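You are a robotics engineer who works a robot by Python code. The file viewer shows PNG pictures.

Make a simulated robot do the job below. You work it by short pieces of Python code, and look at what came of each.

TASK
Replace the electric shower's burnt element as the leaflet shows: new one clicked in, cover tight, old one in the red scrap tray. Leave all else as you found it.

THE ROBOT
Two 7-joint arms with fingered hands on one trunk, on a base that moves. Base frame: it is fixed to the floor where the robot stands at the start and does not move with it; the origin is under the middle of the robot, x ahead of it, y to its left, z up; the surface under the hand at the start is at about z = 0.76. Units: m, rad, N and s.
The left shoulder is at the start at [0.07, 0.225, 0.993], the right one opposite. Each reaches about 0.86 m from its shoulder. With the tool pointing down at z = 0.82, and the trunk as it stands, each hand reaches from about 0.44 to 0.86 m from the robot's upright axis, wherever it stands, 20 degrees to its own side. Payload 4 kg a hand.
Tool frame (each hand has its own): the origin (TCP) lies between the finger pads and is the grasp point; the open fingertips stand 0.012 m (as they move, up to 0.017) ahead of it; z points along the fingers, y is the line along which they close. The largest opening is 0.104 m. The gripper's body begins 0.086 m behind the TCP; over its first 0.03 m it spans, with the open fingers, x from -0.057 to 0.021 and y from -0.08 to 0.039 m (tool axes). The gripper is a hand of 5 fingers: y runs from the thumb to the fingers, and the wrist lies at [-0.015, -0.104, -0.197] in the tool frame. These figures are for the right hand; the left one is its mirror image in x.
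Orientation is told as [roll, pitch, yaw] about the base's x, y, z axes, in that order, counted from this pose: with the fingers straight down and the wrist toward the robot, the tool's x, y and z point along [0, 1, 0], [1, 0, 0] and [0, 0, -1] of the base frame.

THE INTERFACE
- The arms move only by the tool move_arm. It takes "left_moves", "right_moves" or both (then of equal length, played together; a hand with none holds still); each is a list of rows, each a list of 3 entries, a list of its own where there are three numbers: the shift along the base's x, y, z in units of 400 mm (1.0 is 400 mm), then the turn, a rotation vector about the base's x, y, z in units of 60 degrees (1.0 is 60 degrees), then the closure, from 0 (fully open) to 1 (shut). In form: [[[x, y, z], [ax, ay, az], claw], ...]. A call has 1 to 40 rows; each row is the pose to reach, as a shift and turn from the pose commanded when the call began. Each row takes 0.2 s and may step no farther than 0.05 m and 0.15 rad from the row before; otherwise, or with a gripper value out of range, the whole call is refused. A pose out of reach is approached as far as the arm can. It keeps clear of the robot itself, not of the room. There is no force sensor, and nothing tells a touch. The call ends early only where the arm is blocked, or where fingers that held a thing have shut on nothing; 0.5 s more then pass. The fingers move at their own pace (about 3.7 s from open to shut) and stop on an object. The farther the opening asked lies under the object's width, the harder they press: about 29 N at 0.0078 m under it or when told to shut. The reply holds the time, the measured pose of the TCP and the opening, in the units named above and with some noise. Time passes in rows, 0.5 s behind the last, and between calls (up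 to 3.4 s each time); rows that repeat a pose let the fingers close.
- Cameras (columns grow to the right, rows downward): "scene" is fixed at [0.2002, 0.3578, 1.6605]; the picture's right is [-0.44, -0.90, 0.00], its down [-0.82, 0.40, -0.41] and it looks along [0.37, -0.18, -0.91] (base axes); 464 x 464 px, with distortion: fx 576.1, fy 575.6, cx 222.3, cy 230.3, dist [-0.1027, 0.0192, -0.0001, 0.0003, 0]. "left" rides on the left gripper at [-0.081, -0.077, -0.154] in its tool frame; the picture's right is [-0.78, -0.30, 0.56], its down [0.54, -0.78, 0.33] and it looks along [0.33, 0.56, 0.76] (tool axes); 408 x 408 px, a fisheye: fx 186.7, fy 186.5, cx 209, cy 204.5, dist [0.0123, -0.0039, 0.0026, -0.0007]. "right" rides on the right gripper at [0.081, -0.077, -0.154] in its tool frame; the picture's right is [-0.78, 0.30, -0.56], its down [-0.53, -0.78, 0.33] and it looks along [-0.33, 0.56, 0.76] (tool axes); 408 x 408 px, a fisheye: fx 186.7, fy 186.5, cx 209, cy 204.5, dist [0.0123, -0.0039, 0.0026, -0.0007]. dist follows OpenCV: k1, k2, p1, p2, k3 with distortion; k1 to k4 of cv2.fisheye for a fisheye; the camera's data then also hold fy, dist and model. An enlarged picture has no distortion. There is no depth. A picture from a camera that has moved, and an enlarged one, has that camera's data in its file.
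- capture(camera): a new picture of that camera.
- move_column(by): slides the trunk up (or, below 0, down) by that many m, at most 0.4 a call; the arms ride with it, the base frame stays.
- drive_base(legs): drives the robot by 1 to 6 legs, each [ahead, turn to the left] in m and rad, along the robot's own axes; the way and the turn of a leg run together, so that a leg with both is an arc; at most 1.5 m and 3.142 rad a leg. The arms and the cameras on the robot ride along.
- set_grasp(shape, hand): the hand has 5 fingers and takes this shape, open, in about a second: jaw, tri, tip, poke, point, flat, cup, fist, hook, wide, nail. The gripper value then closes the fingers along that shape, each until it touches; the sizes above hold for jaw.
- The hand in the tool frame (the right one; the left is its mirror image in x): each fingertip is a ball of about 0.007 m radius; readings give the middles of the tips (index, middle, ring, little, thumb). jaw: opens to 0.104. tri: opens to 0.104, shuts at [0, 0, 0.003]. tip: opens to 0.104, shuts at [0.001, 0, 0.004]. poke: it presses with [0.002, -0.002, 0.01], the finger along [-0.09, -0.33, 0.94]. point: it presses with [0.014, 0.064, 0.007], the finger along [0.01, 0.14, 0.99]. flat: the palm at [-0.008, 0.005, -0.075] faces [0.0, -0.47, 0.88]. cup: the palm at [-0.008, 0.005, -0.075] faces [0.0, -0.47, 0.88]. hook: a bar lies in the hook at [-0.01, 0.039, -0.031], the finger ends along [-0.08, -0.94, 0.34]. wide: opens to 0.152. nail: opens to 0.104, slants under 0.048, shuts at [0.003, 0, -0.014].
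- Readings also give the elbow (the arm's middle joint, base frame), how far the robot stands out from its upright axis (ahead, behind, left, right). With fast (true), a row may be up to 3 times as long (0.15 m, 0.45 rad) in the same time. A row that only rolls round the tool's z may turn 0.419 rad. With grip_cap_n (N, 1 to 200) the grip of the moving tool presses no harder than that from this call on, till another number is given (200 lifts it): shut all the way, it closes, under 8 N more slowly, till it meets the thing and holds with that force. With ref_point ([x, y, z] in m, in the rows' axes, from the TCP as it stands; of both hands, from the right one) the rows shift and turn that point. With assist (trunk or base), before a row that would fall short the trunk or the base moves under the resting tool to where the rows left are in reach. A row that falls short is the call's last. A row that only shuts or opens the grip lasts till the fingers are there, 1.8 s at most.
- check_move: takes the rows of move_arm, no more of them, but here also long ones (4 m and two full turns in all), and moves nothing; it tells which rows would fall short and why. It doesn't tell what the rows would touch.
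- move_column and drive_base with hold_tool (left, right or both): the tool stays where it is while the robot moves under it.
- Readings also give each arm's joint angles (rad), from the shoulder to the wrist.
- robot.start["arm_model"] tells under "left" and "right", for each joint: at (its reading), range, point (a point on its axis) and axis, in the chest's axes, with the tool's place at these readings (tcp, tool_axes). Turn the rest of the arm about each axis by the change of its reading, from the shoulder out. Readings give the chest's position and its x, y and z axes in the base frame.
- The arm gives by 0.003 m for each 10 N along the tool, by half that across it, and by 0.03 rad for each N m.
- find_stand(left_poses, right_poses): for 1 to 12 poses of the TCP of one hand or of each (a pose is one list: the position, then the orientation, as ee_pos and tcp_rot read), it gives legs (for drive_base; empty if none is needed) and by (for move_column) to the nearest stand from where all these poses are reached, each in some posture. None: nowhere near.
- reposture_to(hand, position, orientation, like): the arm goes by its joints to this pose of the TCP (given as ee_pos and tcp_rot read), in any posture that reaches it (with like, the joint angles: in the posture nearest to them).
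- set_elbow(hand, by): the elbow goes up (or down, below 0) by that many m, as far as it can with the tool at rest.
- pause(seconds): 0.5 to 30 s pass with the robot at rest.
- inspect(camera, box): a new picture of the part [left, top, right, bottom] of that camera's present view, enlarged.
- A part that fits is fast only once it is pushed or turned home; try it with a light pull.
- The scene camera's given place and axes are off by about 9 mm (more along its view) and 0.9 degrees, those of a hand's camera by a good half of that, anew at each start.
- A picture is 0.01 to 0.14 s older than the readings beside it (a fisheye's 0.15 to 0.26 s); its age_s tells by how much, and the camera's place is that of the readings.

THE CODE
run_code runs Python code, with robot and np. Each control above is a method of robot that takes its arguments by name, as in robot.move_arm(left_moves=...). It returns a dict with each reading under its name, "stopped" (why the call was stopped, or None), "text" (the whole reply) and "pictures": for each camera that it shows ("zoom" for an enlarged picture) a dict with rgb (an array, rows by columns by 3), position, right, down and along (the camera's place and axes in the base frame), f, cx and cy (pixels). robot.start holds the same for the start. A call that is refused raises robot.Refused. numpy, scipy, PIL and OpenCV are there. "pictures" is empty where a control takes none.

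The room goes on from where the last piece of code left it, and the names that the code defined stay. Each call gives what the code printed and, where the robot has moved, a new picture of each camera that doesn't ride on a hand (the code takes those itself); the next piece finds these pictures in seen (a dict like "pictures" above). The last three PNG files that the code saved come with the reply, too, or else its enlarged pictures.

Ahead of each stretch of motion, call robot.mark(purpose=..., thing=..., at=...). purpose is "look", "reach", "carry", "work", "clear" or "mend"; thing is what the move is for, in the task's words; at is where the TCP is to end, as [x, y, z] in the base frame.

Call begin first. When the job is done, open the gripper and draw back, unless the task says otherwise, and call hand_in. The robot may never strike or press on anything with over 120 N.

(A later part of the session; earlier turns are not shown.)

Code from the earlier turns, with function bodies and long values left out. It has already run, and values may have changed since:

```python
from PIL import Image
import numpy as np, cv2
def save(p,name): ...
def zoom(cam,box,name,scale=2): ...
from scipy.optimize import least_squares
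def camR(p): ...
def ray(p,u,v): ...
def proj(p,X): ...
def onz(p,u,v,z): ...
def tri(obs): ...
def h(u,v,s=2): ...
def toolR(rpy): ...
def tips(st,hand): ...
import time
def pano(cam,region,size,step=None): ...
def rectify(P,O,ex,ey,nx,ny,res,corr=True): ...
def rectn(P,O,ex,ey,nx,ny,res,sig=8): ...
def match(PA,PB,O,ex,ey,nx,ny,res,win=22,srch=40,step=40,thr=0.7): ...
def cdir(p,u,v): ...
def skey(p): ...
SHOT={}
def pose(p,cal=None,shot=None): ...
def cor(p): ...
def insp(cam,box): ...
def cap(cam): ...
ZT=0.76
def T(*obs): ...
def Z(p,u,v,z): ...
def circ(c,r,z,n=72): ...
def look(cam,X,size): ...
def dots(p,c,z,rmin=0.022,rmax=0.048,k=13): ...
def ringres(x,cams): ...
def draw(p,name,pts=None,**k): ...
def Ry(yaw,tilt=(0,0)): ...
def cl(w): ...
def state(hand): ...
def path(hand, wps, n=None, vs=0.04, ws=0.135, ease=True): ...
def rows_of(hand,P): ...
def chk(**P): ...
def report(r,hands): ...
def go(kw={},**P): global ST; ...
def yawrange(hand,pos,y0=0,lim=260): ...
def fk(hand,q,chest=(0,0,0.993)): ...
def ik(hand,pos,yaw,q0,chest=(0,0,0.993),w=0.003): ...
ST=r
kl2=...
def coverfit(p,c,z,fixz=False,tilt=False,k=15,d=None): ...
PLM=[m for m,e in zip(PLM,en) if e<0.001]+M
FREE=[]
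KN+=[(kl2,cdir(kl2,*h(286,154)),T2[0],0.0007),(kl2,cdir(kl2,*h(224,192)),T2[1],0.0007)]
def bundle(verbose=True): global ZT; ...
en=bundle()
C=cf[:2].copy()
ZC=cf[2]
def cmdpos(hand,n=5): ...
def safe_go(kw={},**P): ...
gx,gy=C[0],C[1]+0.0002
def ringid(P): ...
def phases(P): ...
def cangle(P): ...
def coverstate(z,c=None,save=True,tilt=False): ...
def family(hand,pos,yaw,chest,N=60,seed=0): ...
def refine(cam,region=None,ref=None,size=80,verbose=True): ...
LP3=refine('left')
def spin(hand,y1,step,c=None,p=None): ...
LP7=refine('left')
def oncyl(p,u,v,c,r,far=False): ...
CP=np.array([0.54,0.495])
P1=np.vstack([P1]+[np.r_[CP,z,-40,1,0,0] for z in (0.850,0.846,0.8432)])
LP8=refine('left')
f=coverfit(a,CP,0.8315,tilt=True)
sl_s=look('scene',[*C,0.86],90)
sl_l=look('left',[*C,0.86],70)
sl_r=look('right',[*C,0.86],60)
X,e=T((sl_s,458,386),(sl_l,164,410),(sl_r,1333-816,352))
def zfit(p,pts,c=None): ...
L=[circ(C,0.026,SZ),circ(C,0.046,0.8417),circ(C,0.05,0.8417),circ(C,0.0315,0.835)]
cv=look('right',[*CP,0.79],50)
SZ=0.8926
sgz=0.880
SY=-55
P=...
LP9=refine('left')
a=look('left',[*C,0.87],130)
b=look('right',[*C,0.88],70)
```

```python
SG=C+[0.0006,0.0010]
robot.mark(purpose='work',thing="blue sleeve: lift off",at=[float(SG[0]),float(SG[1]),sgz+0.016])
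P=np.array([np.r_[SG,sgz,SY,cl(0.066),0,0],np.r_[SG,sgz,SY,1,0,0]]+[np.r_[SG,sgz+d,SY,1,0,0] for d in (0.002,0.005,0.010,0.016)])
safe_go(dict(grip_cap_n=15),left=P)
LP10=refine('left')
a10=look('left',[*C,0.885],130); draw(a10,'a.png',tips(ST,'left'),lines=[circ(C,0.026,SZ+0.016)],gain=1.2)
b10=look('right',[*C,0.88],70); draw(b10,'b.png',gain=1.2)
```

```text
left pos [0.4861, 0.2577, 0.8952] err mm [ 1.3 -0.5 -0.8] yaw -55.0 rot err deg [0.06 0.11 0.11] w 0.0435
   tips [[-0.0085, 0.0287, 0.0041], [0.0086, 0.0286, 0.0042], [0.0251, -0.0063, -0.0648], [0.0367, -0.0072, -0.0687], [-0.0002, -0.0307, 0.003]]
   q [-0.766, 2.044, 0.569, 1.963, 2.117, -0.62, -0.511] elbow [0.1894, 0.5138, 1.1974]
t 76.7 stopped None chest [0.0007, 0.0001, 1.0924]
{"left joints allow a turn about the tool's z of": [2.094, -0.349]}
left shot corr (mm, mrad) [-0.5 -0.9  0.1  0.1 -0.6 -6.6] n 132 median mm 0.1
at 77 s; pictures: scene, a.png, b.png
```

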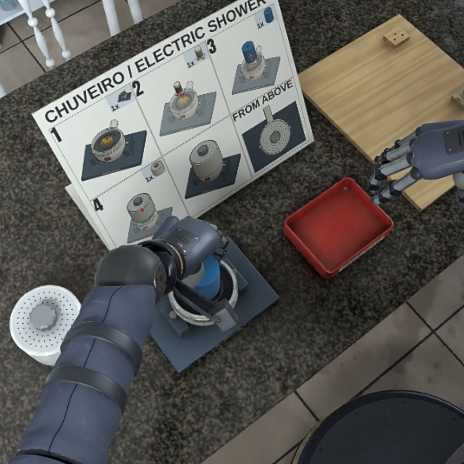

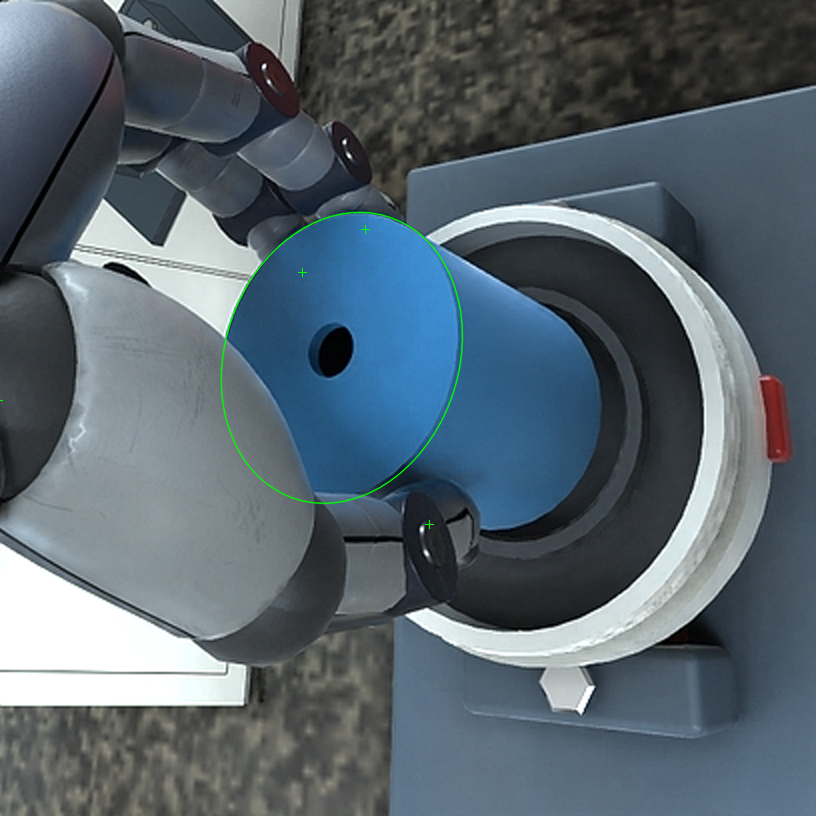

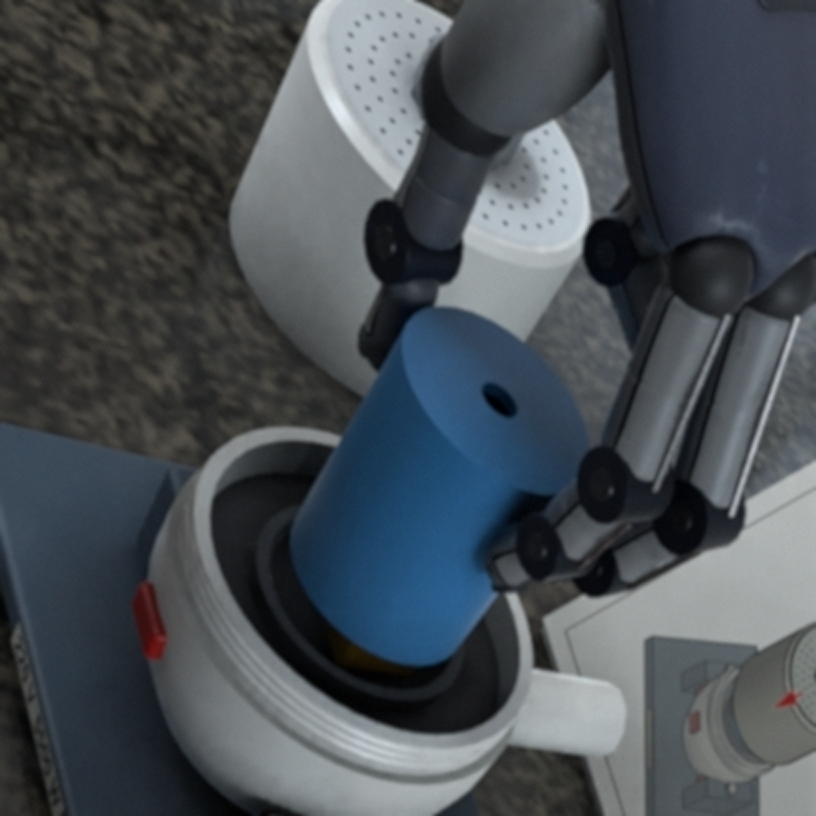

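```python
LW=np.array([0.41,0.45,0.85])
robot.mark(purpose='carry',thing="blue sleeve: hold aside",at=list(map(float,LW)))
P=path('left',[[*SG,0.925,SY,1],[*SG,0.955,SY,1],[SG[0]-0.012,SG[1]+0.035,0.968,SY,1],[0.435,0.39,0.93,SY,1],[*LW,SY,1]],vs=0.024)
safe_go(left=P)
LP11=refine('left')
o_s=look('scene',[*C,0.855],78); o_l=look('left',[*C,0.855],50); o_r=look('right',[*C,0.855],50)
print(o_s['f'],o_l['f'],o_r['f'],skey(o_r) in SHOT)
draw(o_s,'a.png',gain=1.3); draw(o_l,'b.png',gain=1.3); draw(o_r,'c.png',gain=1.3)
```

```text
left pos [0.409, 0.4492, 0.8513] err mm [-1.  -0.8  1.3] yaw -55.0 rot err deg [0.06 0.11 0.11] w 0.0433
   tips [[-0.0085, 0.0287, 0.0041], [0.0097, 0.0291, 0.0043], [0.0254, -0.0049, -0.0658], [0.0372, -0.0058, -0.0699], [-0.0002, -0.0307, 0.003]]
   q [-0.435, 1.304, 0.524, 1.777, 1.855, -1.288, -0.932] elbow [0.0515, 0.5453, 1.0119]
t 80.1 stopped None chest [0.0006, 0.0002, 1.0924]
{"left joints allow a turn about the tool's z of": [2.443, -3.84]}
left shot corr (mm, mrad) [ 0.6 -0.9  0.9 -0.3  0.6 -6.2] n 50 median mm 0.1
3410.9 1155.2 1161.8 False
at 80 s; pictures: scene, a.png, b.png, c.png
```

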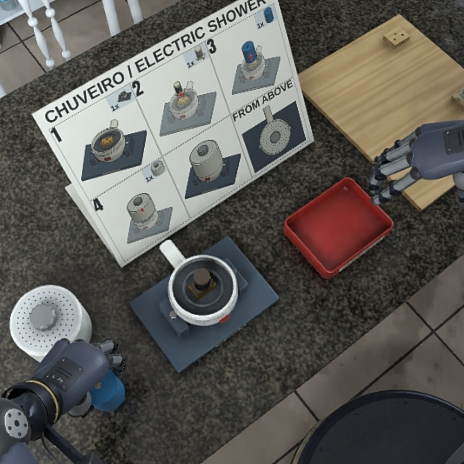

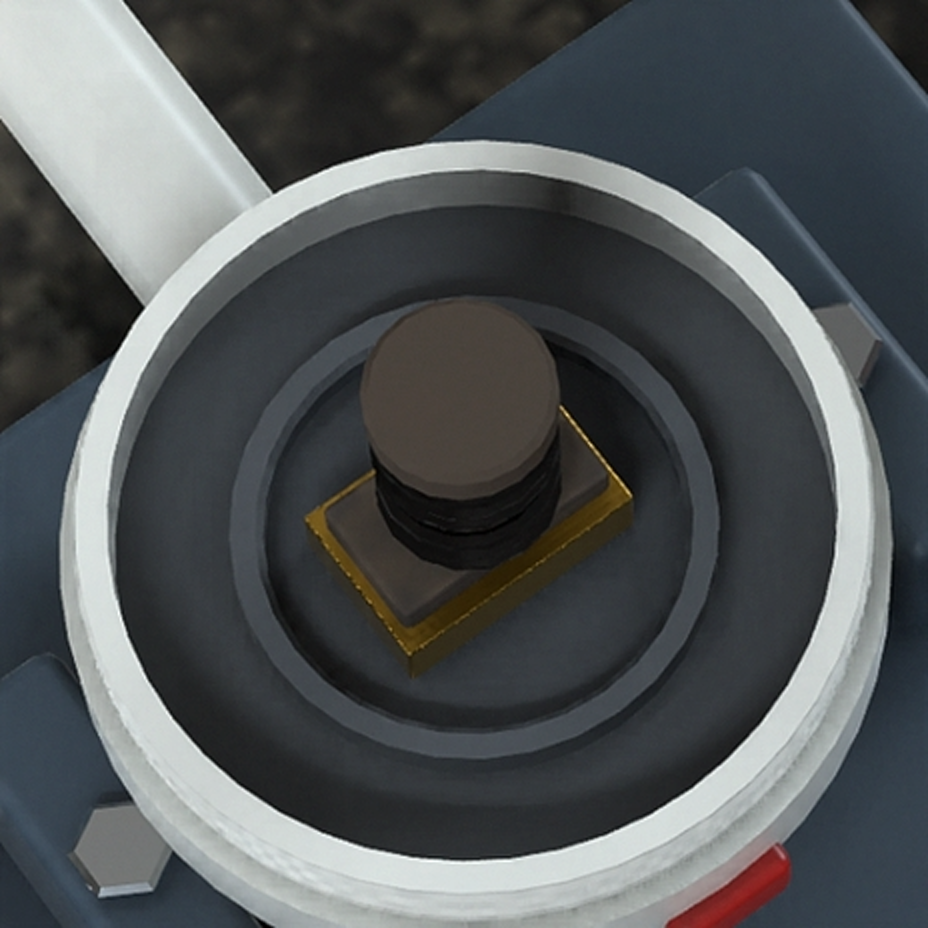

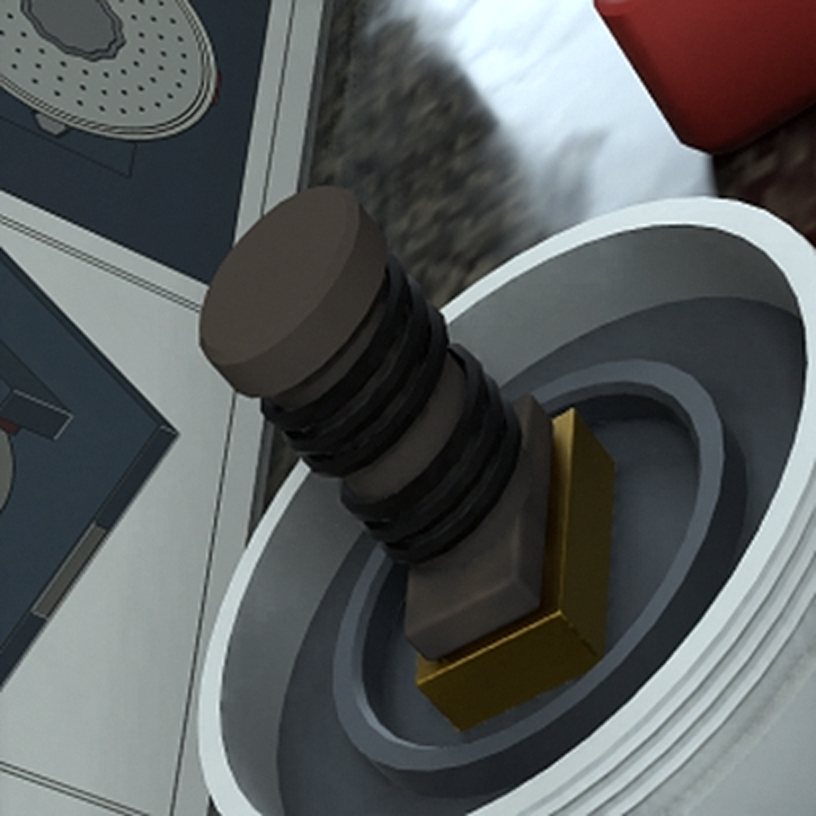

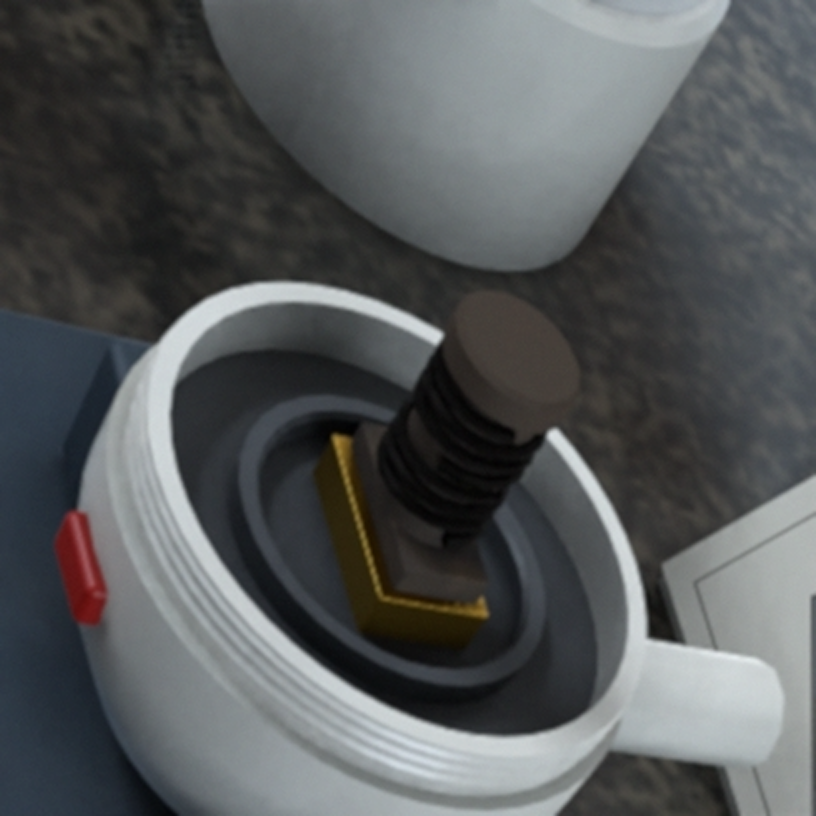

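```python
RP11=refine('right')
print('top',T((o_s,459,390),(o_l,278,275),(o_r,517,349)))
nl=T((o_s,412,653),(o_l,558,613),(o_r,331,434)); fl=T((o_s,305,518),(o_l,418,684)); nr=T((o_s,632,497),(o_l,574,408),(o_r,382,598))
print('socket',nl,fl,nr)
print('socket bottom',T((o_s,413,677),(o_l,604,661)))
print('base top corners',T((o_s,409,615),(o_l,516,586)),T((o_s,326,509),(o_l,406,632)),T((o_s,608,475),(o_l,530,396),(o_r,402,570)))
v=nl[0]-nr[0]; print(np.linalg.norm(v),np.degrees(np.arctan2(-v[0],v[1]))); v=fl[0]-nl[0]; print(np.linalg.norm(v),np.degrees(np.arctan2(v[1],v[0])),(fl[0]+nr[0])/2)
t_s=insp('scene',[278,170,400,292]); t_r=look('right',[0.5,0.0,0.78],100)
draw(t_s,'a.png'); draw(t_r,'b.png')
n_r=look('right',[0.63,-0.35,0.81],40); draw(n_r,'c.png'); print(n_r['f'])
```

```text
right shot corr (mm, mrad) [-0.7  0.7  1.   2.   0.6  1.7] n 110 median mm 0.13
top (array([0.4841, 0.2571, 0.8831]), array([0.2, 0.1, 0.1]))
socket (array([0.4707, 0.272 , 0.8397]), array([0.3, 0.3, 0.2])) (array([0.4928, 0.2762, 0.8394]), array([0.1, 0.1])) (array([0.4774, 0.238 , 0.8396]), array([0.3, 0.1, 0.3]))
socket bottom (array([0.4707, 0.2719, 0.8302]), array([0.2, 0.2]))
base top corners (array([0.4742, 0.2707, 0.8442]), array([0.4, 0.4])) (array([0.4905, 0.2739, 0.8456]), array([0.2, 0.2])) (array([0.4794, 0.2404, 0.8452]), array([0.1, 0.3, 0.2]))
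0.03471212066162099 11.01770793500335
0.022465392717018546 10.731363454710204 [0.4851 0.2571 0.8395]
715.4
at 80 s; pictures: a.png, b.png, c.png
```

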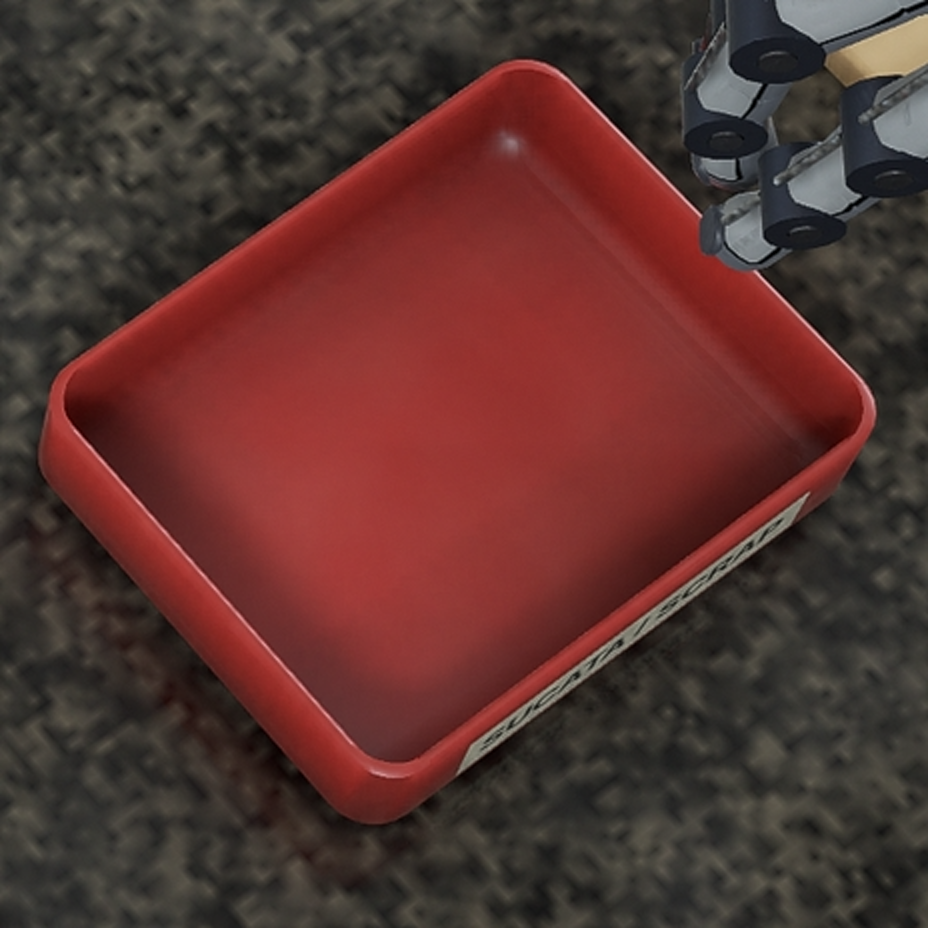

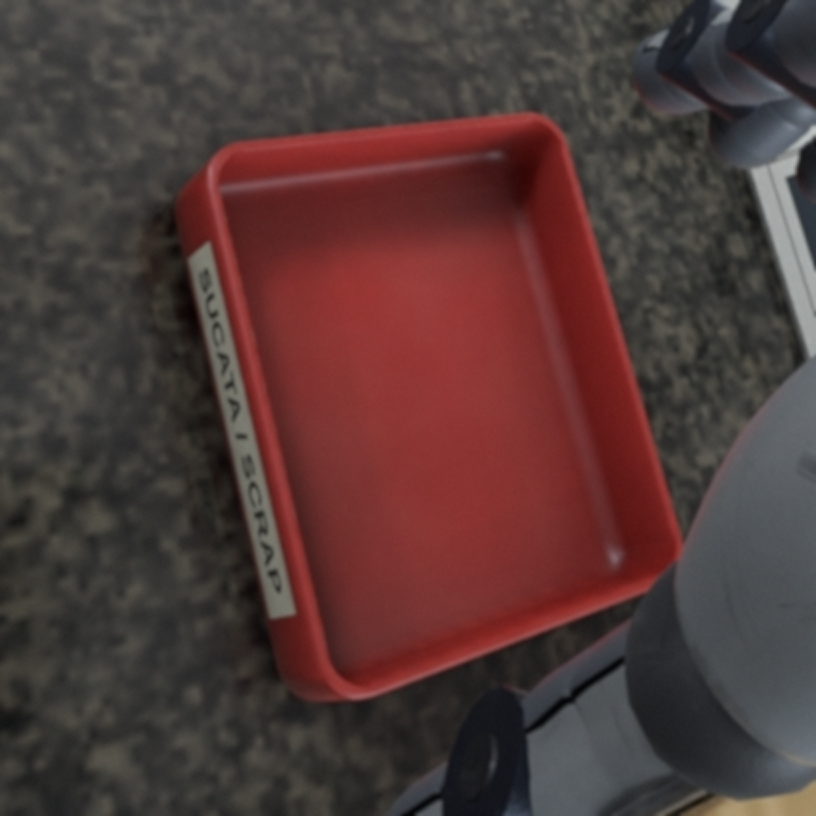

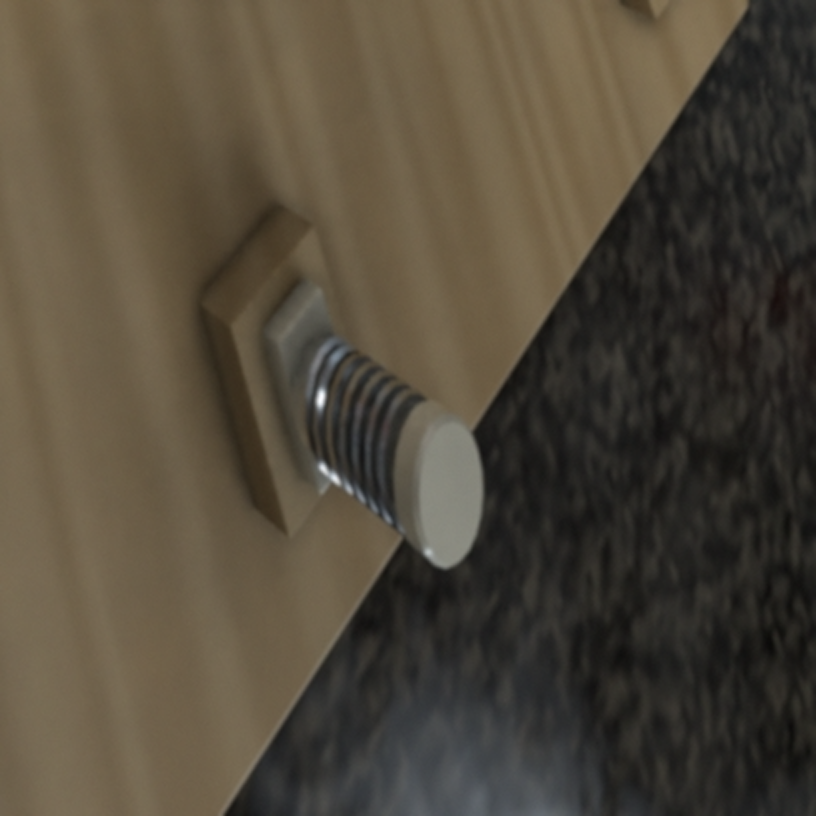

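```python
c1=T((t_s,375,772),(t_r,218,150)); c2=T((t_s,56,392),(t_r,553,120)); c3=T((t_s,872,412),(t_r,338,690)); print(c1,c2,c3)
TC=(c2[0]+c3[0])/2; print('tray',TC)
ETOP=0.8831; RY=60; egz=0.873
robot.mark(purpose='reach',thing="burnt element",at=[float(C[0]),float(C[1]),egz])
r=robot.set_grasp(shape='tri',hand='right')
P=path('right',[[0.462,0.15,0.965,RY,cl(0.06)],[C[0]-0.002,C[1]-0.01,0.93,RY,cl(0.048)],[*C,0.902,RY,cl(0.046)]],vs=0.03)
print(len(P)); safe_go(right=P)
RP12=refine('right')
a=look('right',[*C,0.875],100); draw(a,'a.png',tips(ST,'right'),lines=[circ(C,0.012,ETOP)],gain=1.2)
b=look('left',[*C,0.885],70); draw(b,'b.png',tips(ST,'right'),gain=1.2)
s_=look('scene',[*C,0.88],100); draw(s_,'c.png',tips(ST,'right'),gain=1.2)
```

```text
(array([0.4325, 0.0626, 0.7945]), array([0.3, 0.3])) (array([0.5407, 0.0806, 0.7967]), array([0., 0.])) (array([ 0.4573, -0.079 ,  0.7941]), array([0.4, 0.4]))
tray [0.499  0.0008 0.7954]
12
right pos [0.4843, 0.2573, 0.9019] err mm [ 0.1  0.1 -0.1] yaw 60.0 rot err deg [-0.13  0.01  0.1 ] w 0.0456
   tips [[0.0085, 0.0289, 0.0035], [-0.0088, 0.03, 0.0042], [-0.0245, -0.0071, -0.0554], [-0.0364, -0.0075, -0.0615], [-0.0004, -0.0307, 0.0025]]
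   q [1.55, -0.178, -1.525, 1.285, 1.255, -1.026, 0.485] elbow [0.3902, -0.1464, 1.0858]
t 83.9 stopped None chest [0.0007, 0.0003, 1.0925]
{"right joints allow a turn about the tool's z of": [0.873, -0.873]}
right shot corr (mm, mrad) [-2.  -1.1  2.3 -0.8  2.   1.9] n 101 median mm 0.11
at 84 s; pictures: scene, a.png, b.png, c.png
```

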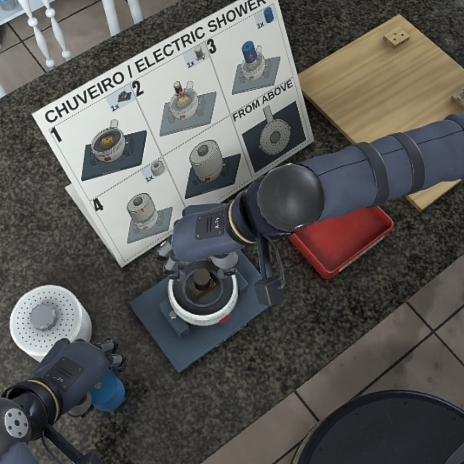

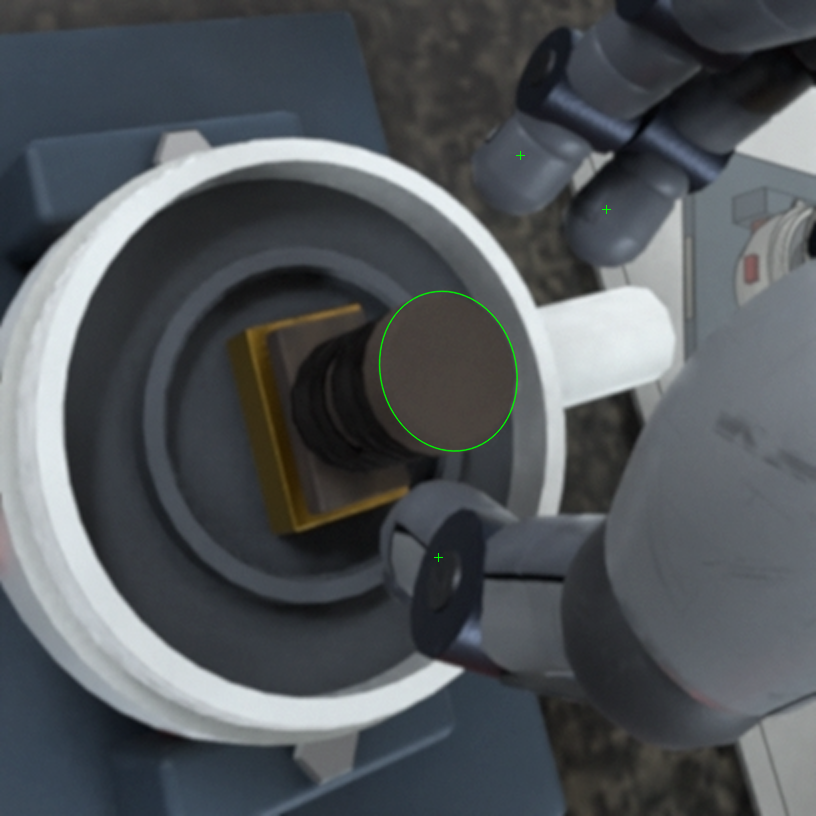

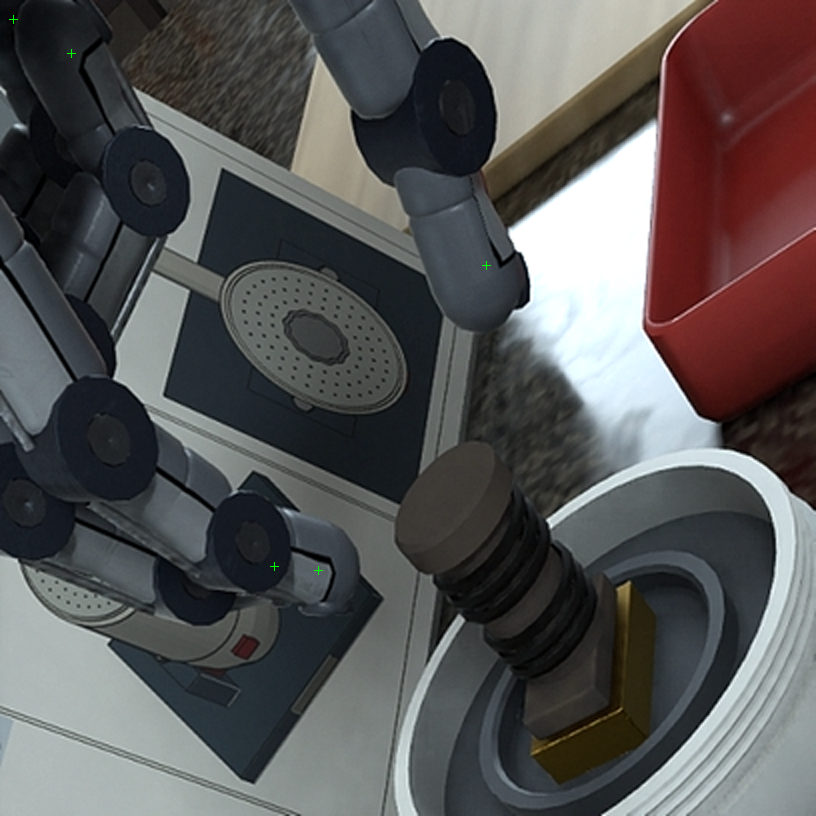

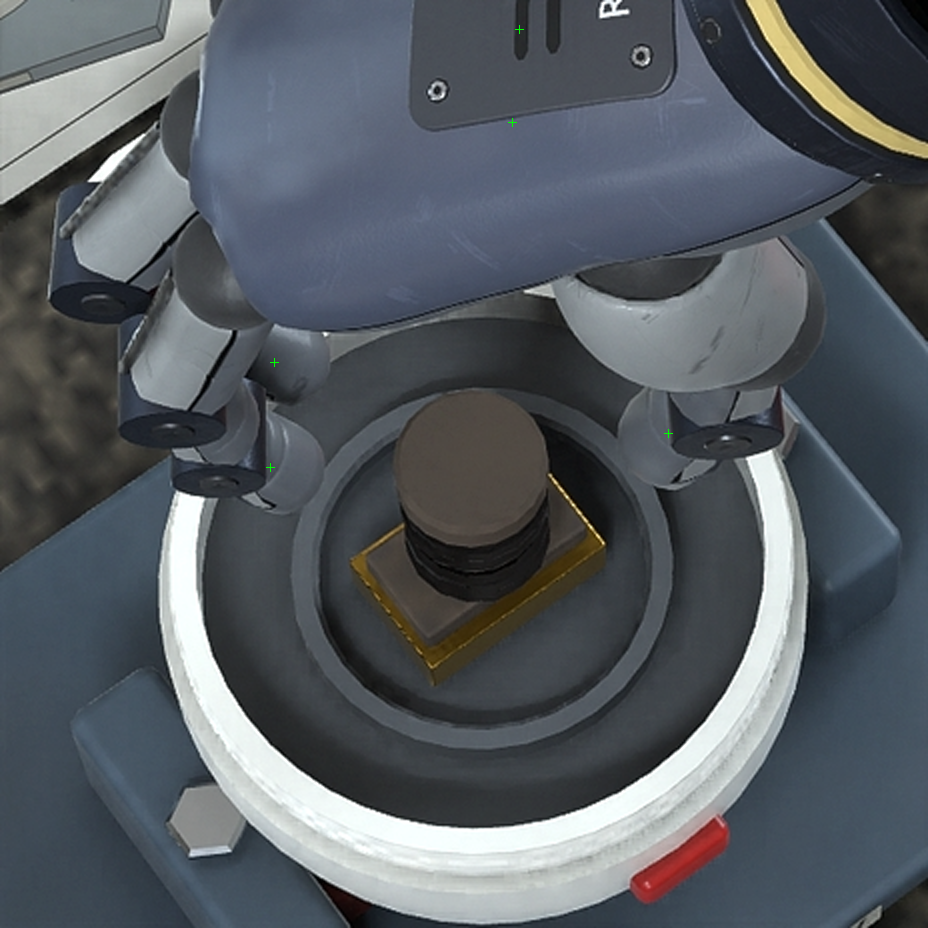

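```python
def inliers(P,n=35):
    M=P[0]['_M']; o,R=pose(P[0]); out=[]
    for m in M:
        B=R.T@m['db']; e=(o+B*(ZT-o[2])/B[2]-m['X'])[:2]
        if np.linalg.norm(e)<0.0005: out.append(m)
    return [out[i] for i in np.unique(np.linspace(0,len(out)-1,min(n,len(out))).astype(int))]
PLM=[m for m,e in zip(PLM,en) if e<0.0006][::2]
for P in (LP3,LP7,LP8,LP9,LP11,RP11,RP12): PLM+=inliers(P)
T3=tips(ST,'right'); KN+=[(a,cdir(a,*h(519,169)),T3[0],0.0006),(a,cdir(a,*h(613,222)),T3[1],0.0006),(a,cdir(a,*h(440,545)),T3[4],0.0009)]
KN+=[(s_,cdir(s_,*h(276,466)),T3[0],0.001),(s_,cdir(s_,*h(671,436)),T3[4],0.001)]
FREE=FREE[::2]+[[(p,cdir(p,*h(u,v))) for p,u,v in obs] for obs in (((o_s,412,653),(o_l,558,613),(a,246,330)),((o_s,305,518),(o_l,418,684),(a,359,305)),((o_s,632,497),(o_l,574,408),(a,297,529)),((o_s,459,390),(o_l,278,275),(o_r,517,349)))]
t=time.time(); en=bundle(); print(time.time()-t)
print('top',T((o_s,459,390),(o_l,278,275),(o_r,517,349)),coverfit(kl2,C,ZC)[0])
Image.fromarray(np.zeros((8,8,3),np.uint8)).save('a.png')
```

```text
CAL {'scene': array([-1.6, -4.3, 10. , 16. , -4.3,  3.5]), 'left': array([-3.3,  1.3, -5. ,  8.1,  7.3,  2.6]), 'right': array([ 1.6,  0.6, -2.9, -8.8, -8.7,  0.4])} ZT 0.7594489226001985
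   left [0.2862 0.4091 1.0671] [ 0.3  0.6 -1.3  0.8 -0.5 -4.3]
   left [0.287  0.409  1.1655] [-0.4  0.3  0.4  0.7 -0.7 -4.9]
   left [0.2989 0.4662 1.0042] [ 0.6 -0.1  0.7  0.1 -0.6 -2.5]
   left [0.3746 0.2732 1.0332] [-0.7 -0.8 -0.2 -2.3  0.3 -1.7]
   left [0.43   0.4811 0.9965] [-0.6  0.6  0.6 -0.7  2.1 -3.3]
   left [0.4318 0.1593 1.0763] [ 0.6 -0.4  0.6 -0.2 -0.7 -1.6]
   left [0.5864 0.2106 1.0709] [ -0.5  -0.4  -1.   -2.7  -0.3 -14.5]
   left [0.5881 0.2991 1.0983] [ 1.  -0.2  0.6  0.7  0.4 17.5]
   right [ 0.3105 -0.0667  1.1361] [ 0.3  0.  -1.5 -1.4 -0.3  0.7]
   right [ 0.311  -0.0663  1.135 ] [0.1 0.5 0.2 1.5 0.1 0.2]
   right [0.3759 0.2319 1.0566] [-1.  -0.8  1.3 -1.2  1.1  0.4]
   right [0.4309 0.1207 1.1668] [-0.2 -0.4 -0.   0.4  0.5 -0.7]
median 9.588529592723008e-05 inl 458 458
known [0.7 0.5 1.1 1.9 1.4 1.  1.6 2.  0.9 1.7 0.5 1.2 2.2 2.6 3.  0.3 0.6] free max 0.9331157072863543
0.8864827156066895
top (array([0.4844, 0.2576, 0.8828]), array([0.1, 0.1, 0. ])) [0.4846 0.2577 0.9015 0.     0.    ]
at 84 s; pictures: a.png
```

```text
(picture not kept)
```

```python
C=np.array([0.4845,0.2576]); ETOP=0.8828; ZC=0.9014; SZ=0.8923; egz=0.871
EG=C+[0.0005,0.0003]
robot.mark(purpose='reach',thing="burnt element",at=[float(EG[0]),float(EG[1]),egz])
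P=path('right',[[*EG,egz,RY,cl(0.038)]],vs=0.011); P=np.vstack([P,np.r_[EG,egz,RY,1,0,0]])
safe_go(dict(grip_cap_n=20),right=P)
g_l=look('left',[*C,0.865],56); g_r=look('right',[*C,0.865],70)
robot.mark(purpose='work',thing="burnt element: pull out",at=[float(EG[0]),float(EG[1]),egz+0.016])
safe_go(right=np.array([np.r_[EG,egz+d,RY,1,0,0] for d in (0.001,0.003,0.005,0.007,0.010,0.013,0.016)]))
b=look('left',[*C,0.865],56); a=look('right',[*C,0.875],70); s_=look('scene',[*C,0.86],78)
Image.fromarray(np.hstack([draw(g_l,None,gain=1.3),draw(b,None,gain=1.3)])).save('a.png')
Image.fromarray(np.hstack([draw(g_r,None,gain=1.3),draw(a,None,gain=1.3)])).save('b.png'); draw(s_,'c.png',gain=1.3)
```

```text
right pos [0.4847, 0.2581, 0.8708] err mm [-0.3  0.2 -0.2] yaw 60.0 rot err deg [-0.07  0.11  0.1 ] w 0.0134
   tips [[0.0094, 0.0135, 0.0039], [-0.01, 0.0129, 0.0039], [-0.0246, -0.0075, -0.0617], [-0.0358, -0.0081, -0.067], [0.0001, -0.0168, 0.0034]]
   q [1.496, -0.18, -1.56, 1.276, 1.206, -0.986, 0.492] elbow [0.3922, -0.1453, 1.0685]
t 86.7 stopped None chest [0.0007, 0.0004, 1.0925]
{"right joints allow a turn about the tool's z of": [0.698, -0.873]}
right pos [0.4866, 0.2578, 0.8864] err mm [ 1.6 -0.1 -0.6] yaw 60.0 rot err deg [0.04 0.18 0.16] w 0.013
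   tips [[0.0097, 0.0122, 0.0043], [-0.01, 0.0129, 0.0039], [-0.0252, -0.0048, -0.0653], [-0.0362, -0.0041, -0.07], [0.0001, -0.0168, 0.0034]]
   q [1.518, -0.182, -1.534, 1.274, 1.227, -1.012, 0.483] elbow [0.3941, -0.1482, 1.0782]
t 88.5 stopped None chest [0.0006, 0.0003, 1.0925]
{"right joints allow a turn about the tool's z of": [0.698, -0.873]}
at 89 s; pictures: scene, a.png, b.png, c.png
```

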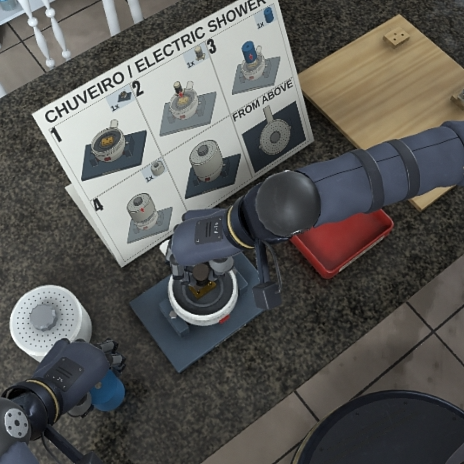

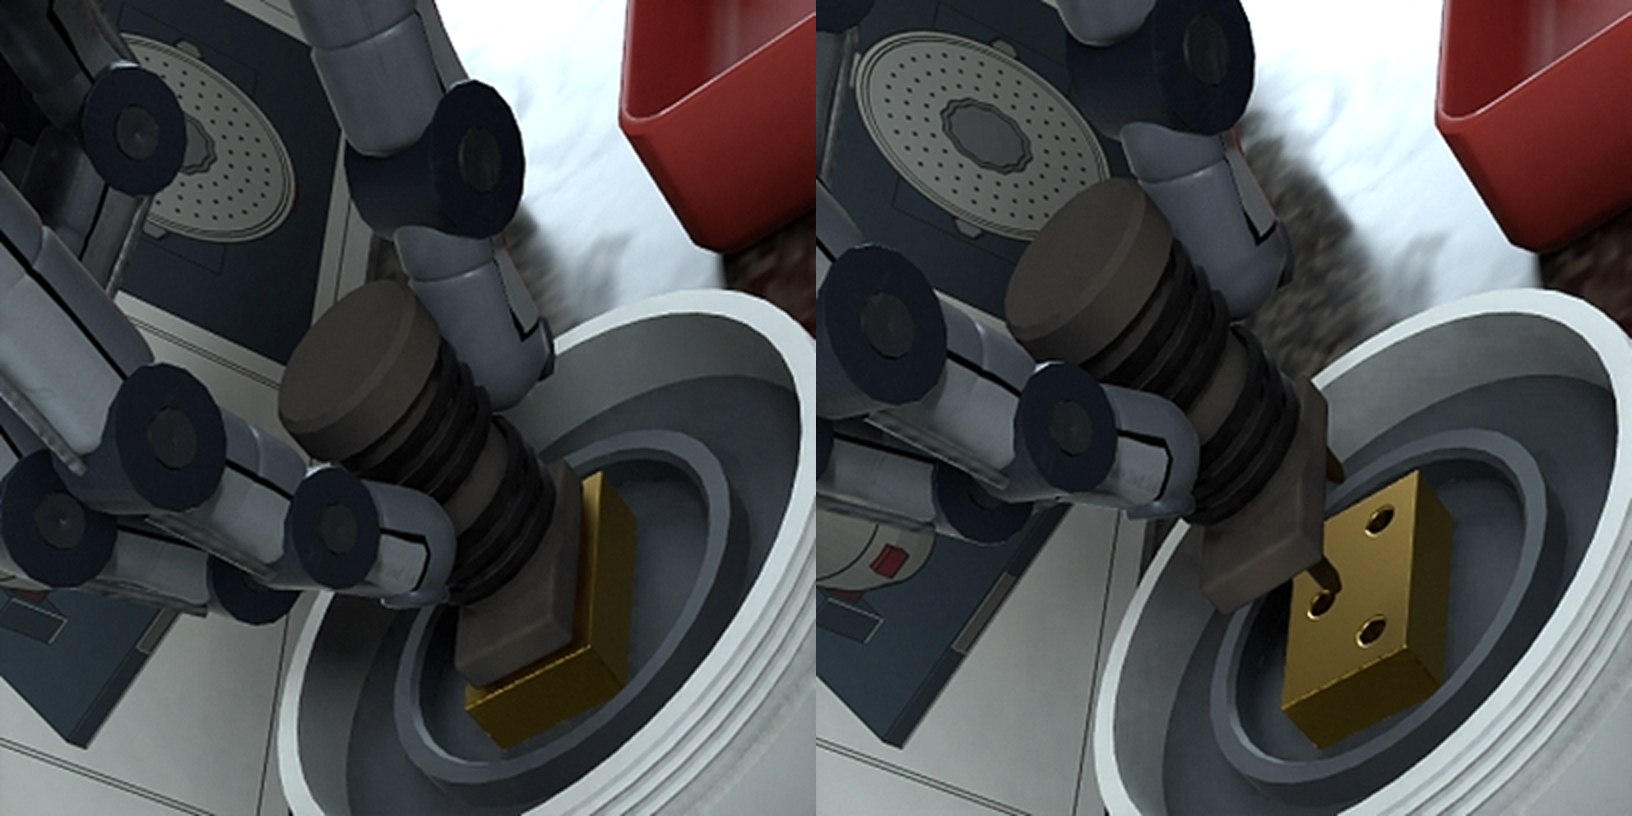

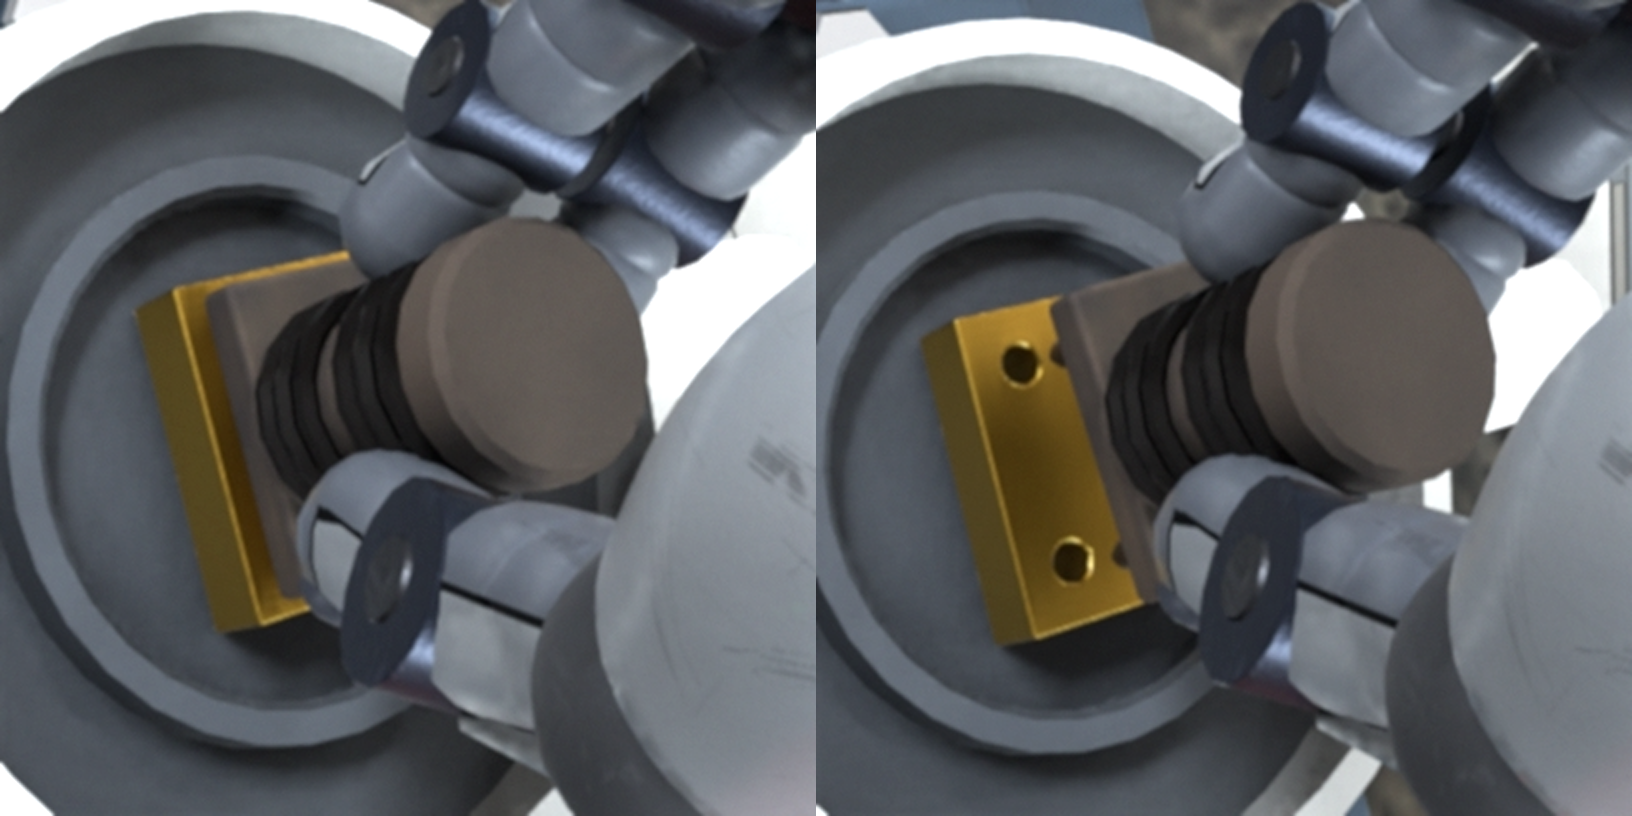

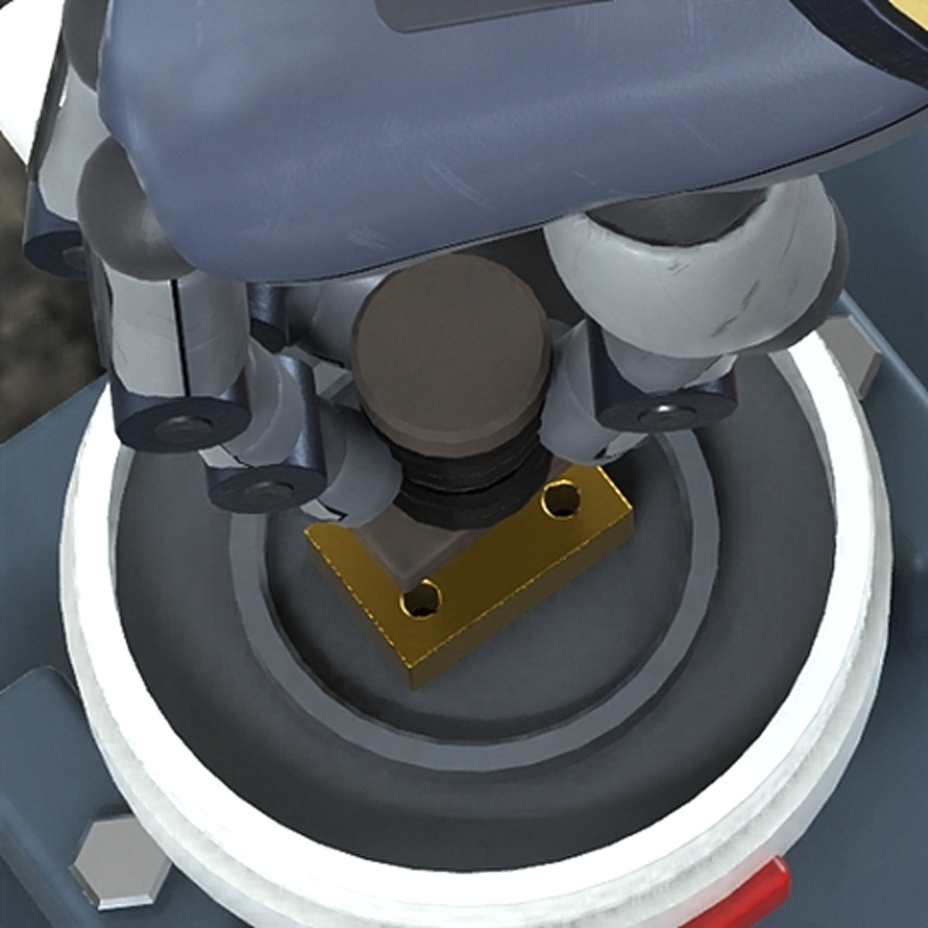

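```python
RP13=refine('right')
H1=T((s_,421,598),(b,1371-816,631),(a,1020-816,363)); H2=T((s_,561,498),(b,1380-816,519),(a,1073-816,561)); print(H1,H2)
H1=H1[0];H2=H2[0]; H3=Z(b,1321-816,603,H1[2]); print(H3)
p1=T((b,1336-816,590),(a,1056-816,355)); p2=T((b,1338-816,479),(a,1120-816,555)); print('pins',p1,p2)
PLEN=ST['right_ee_pos'][2]-p1[0][2]; print(PLEN)
old_out=(b,a,s_)
tz=0.7635+PLEN
robot.mark(purpose='carry',thing="burnt element: to the red scrap tray",at=[float(TC[0]),float(TC[1]),float(tz)])
P=path('right',[[EG[0],EG[1]-0.012,0.912,RY,1],[0.492,0.12,0.915,RY,1],[TC[0],TC[1]+0.012,0.86,RY,1],[TC[0],TC[1],tz+0.012,RY,1]],vs=0.03)
P=np.vstack([P]+[np.r_[TC[:2],tz+d,RY,1,0,0] for d in (0.006,0.002,0)])
safe_go(right=P)
RP14=refine('right')
a=look('right',[*TC[:2],0.785],80); s_=look('scene',[*TC[:2],0.78],78); 
Image.fromarray(np.hstack([draw(a,None,gain=1.3),draw(s_,None,gain=1.3)[:816]])).save('a.png')
e_s=look('scene',[*C,0.84],78); e_l=look('left',[*C,0.845],50); Image.fromarray(np.hstack([draw(e_l,None,gain=1.3,pts=[H1,H2,H3]),draw(e_s,None,gain=1.3,pts=[H1,H2,H3])[:816]])).save('b.png')
```

```text
right shot corr (mm, mrad) [-0.5 -0.1 -0.9 -0.6  1.4 -0.9] n 101 median mm 0.1
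(array([0.4785, 0.2677, 0.8396]), array([0.1, 0.2, 0.1])) (array([0.4826, 0.2461, 0.8398]), array([0., 0., 0.]))
[0.4907 0.2586 0.8396]
pins (array([0.479 , 0.2671, 0.8475]), array([0.2, 0.2])) (array([0.4841, 0.2457, 0.8481]), array([0.2, 0.2]))
0.03885445273239552
right pos [0.4995, 0.0011, 0.8029] err mm [0.5 0.3 0.5] yaw 60.0 rot err deg [0.04 0.18 0.16] w 0.0131
   tips [[0.0077, 0.0122, 0.0037], [-0.01, 0.0129, 0.0039], [-0.0249, -0.0038, -0.0665], [-0.0374, -0.0045, -0.0712], [0.0001, -0.0168, 0.0034]]
   q [1.347, 0.571, -1.585, 1.834, 1.18, -0.866, 0.295] elbow [0.3527, -0.3886, 1.0287]
t 91.8 stopped None chest [0.0006, 0.0012, 1.0929]
{"right joints allow a turn about the tool's z of": [2.618, -2.967]}
right shot corr (mm, mrad) [ 0.6 -0.3  2.8  0.6 -0.3 -1.5] n 87 median mm 0.13
at 92 s; pictures: scene, a.png, b.png
```

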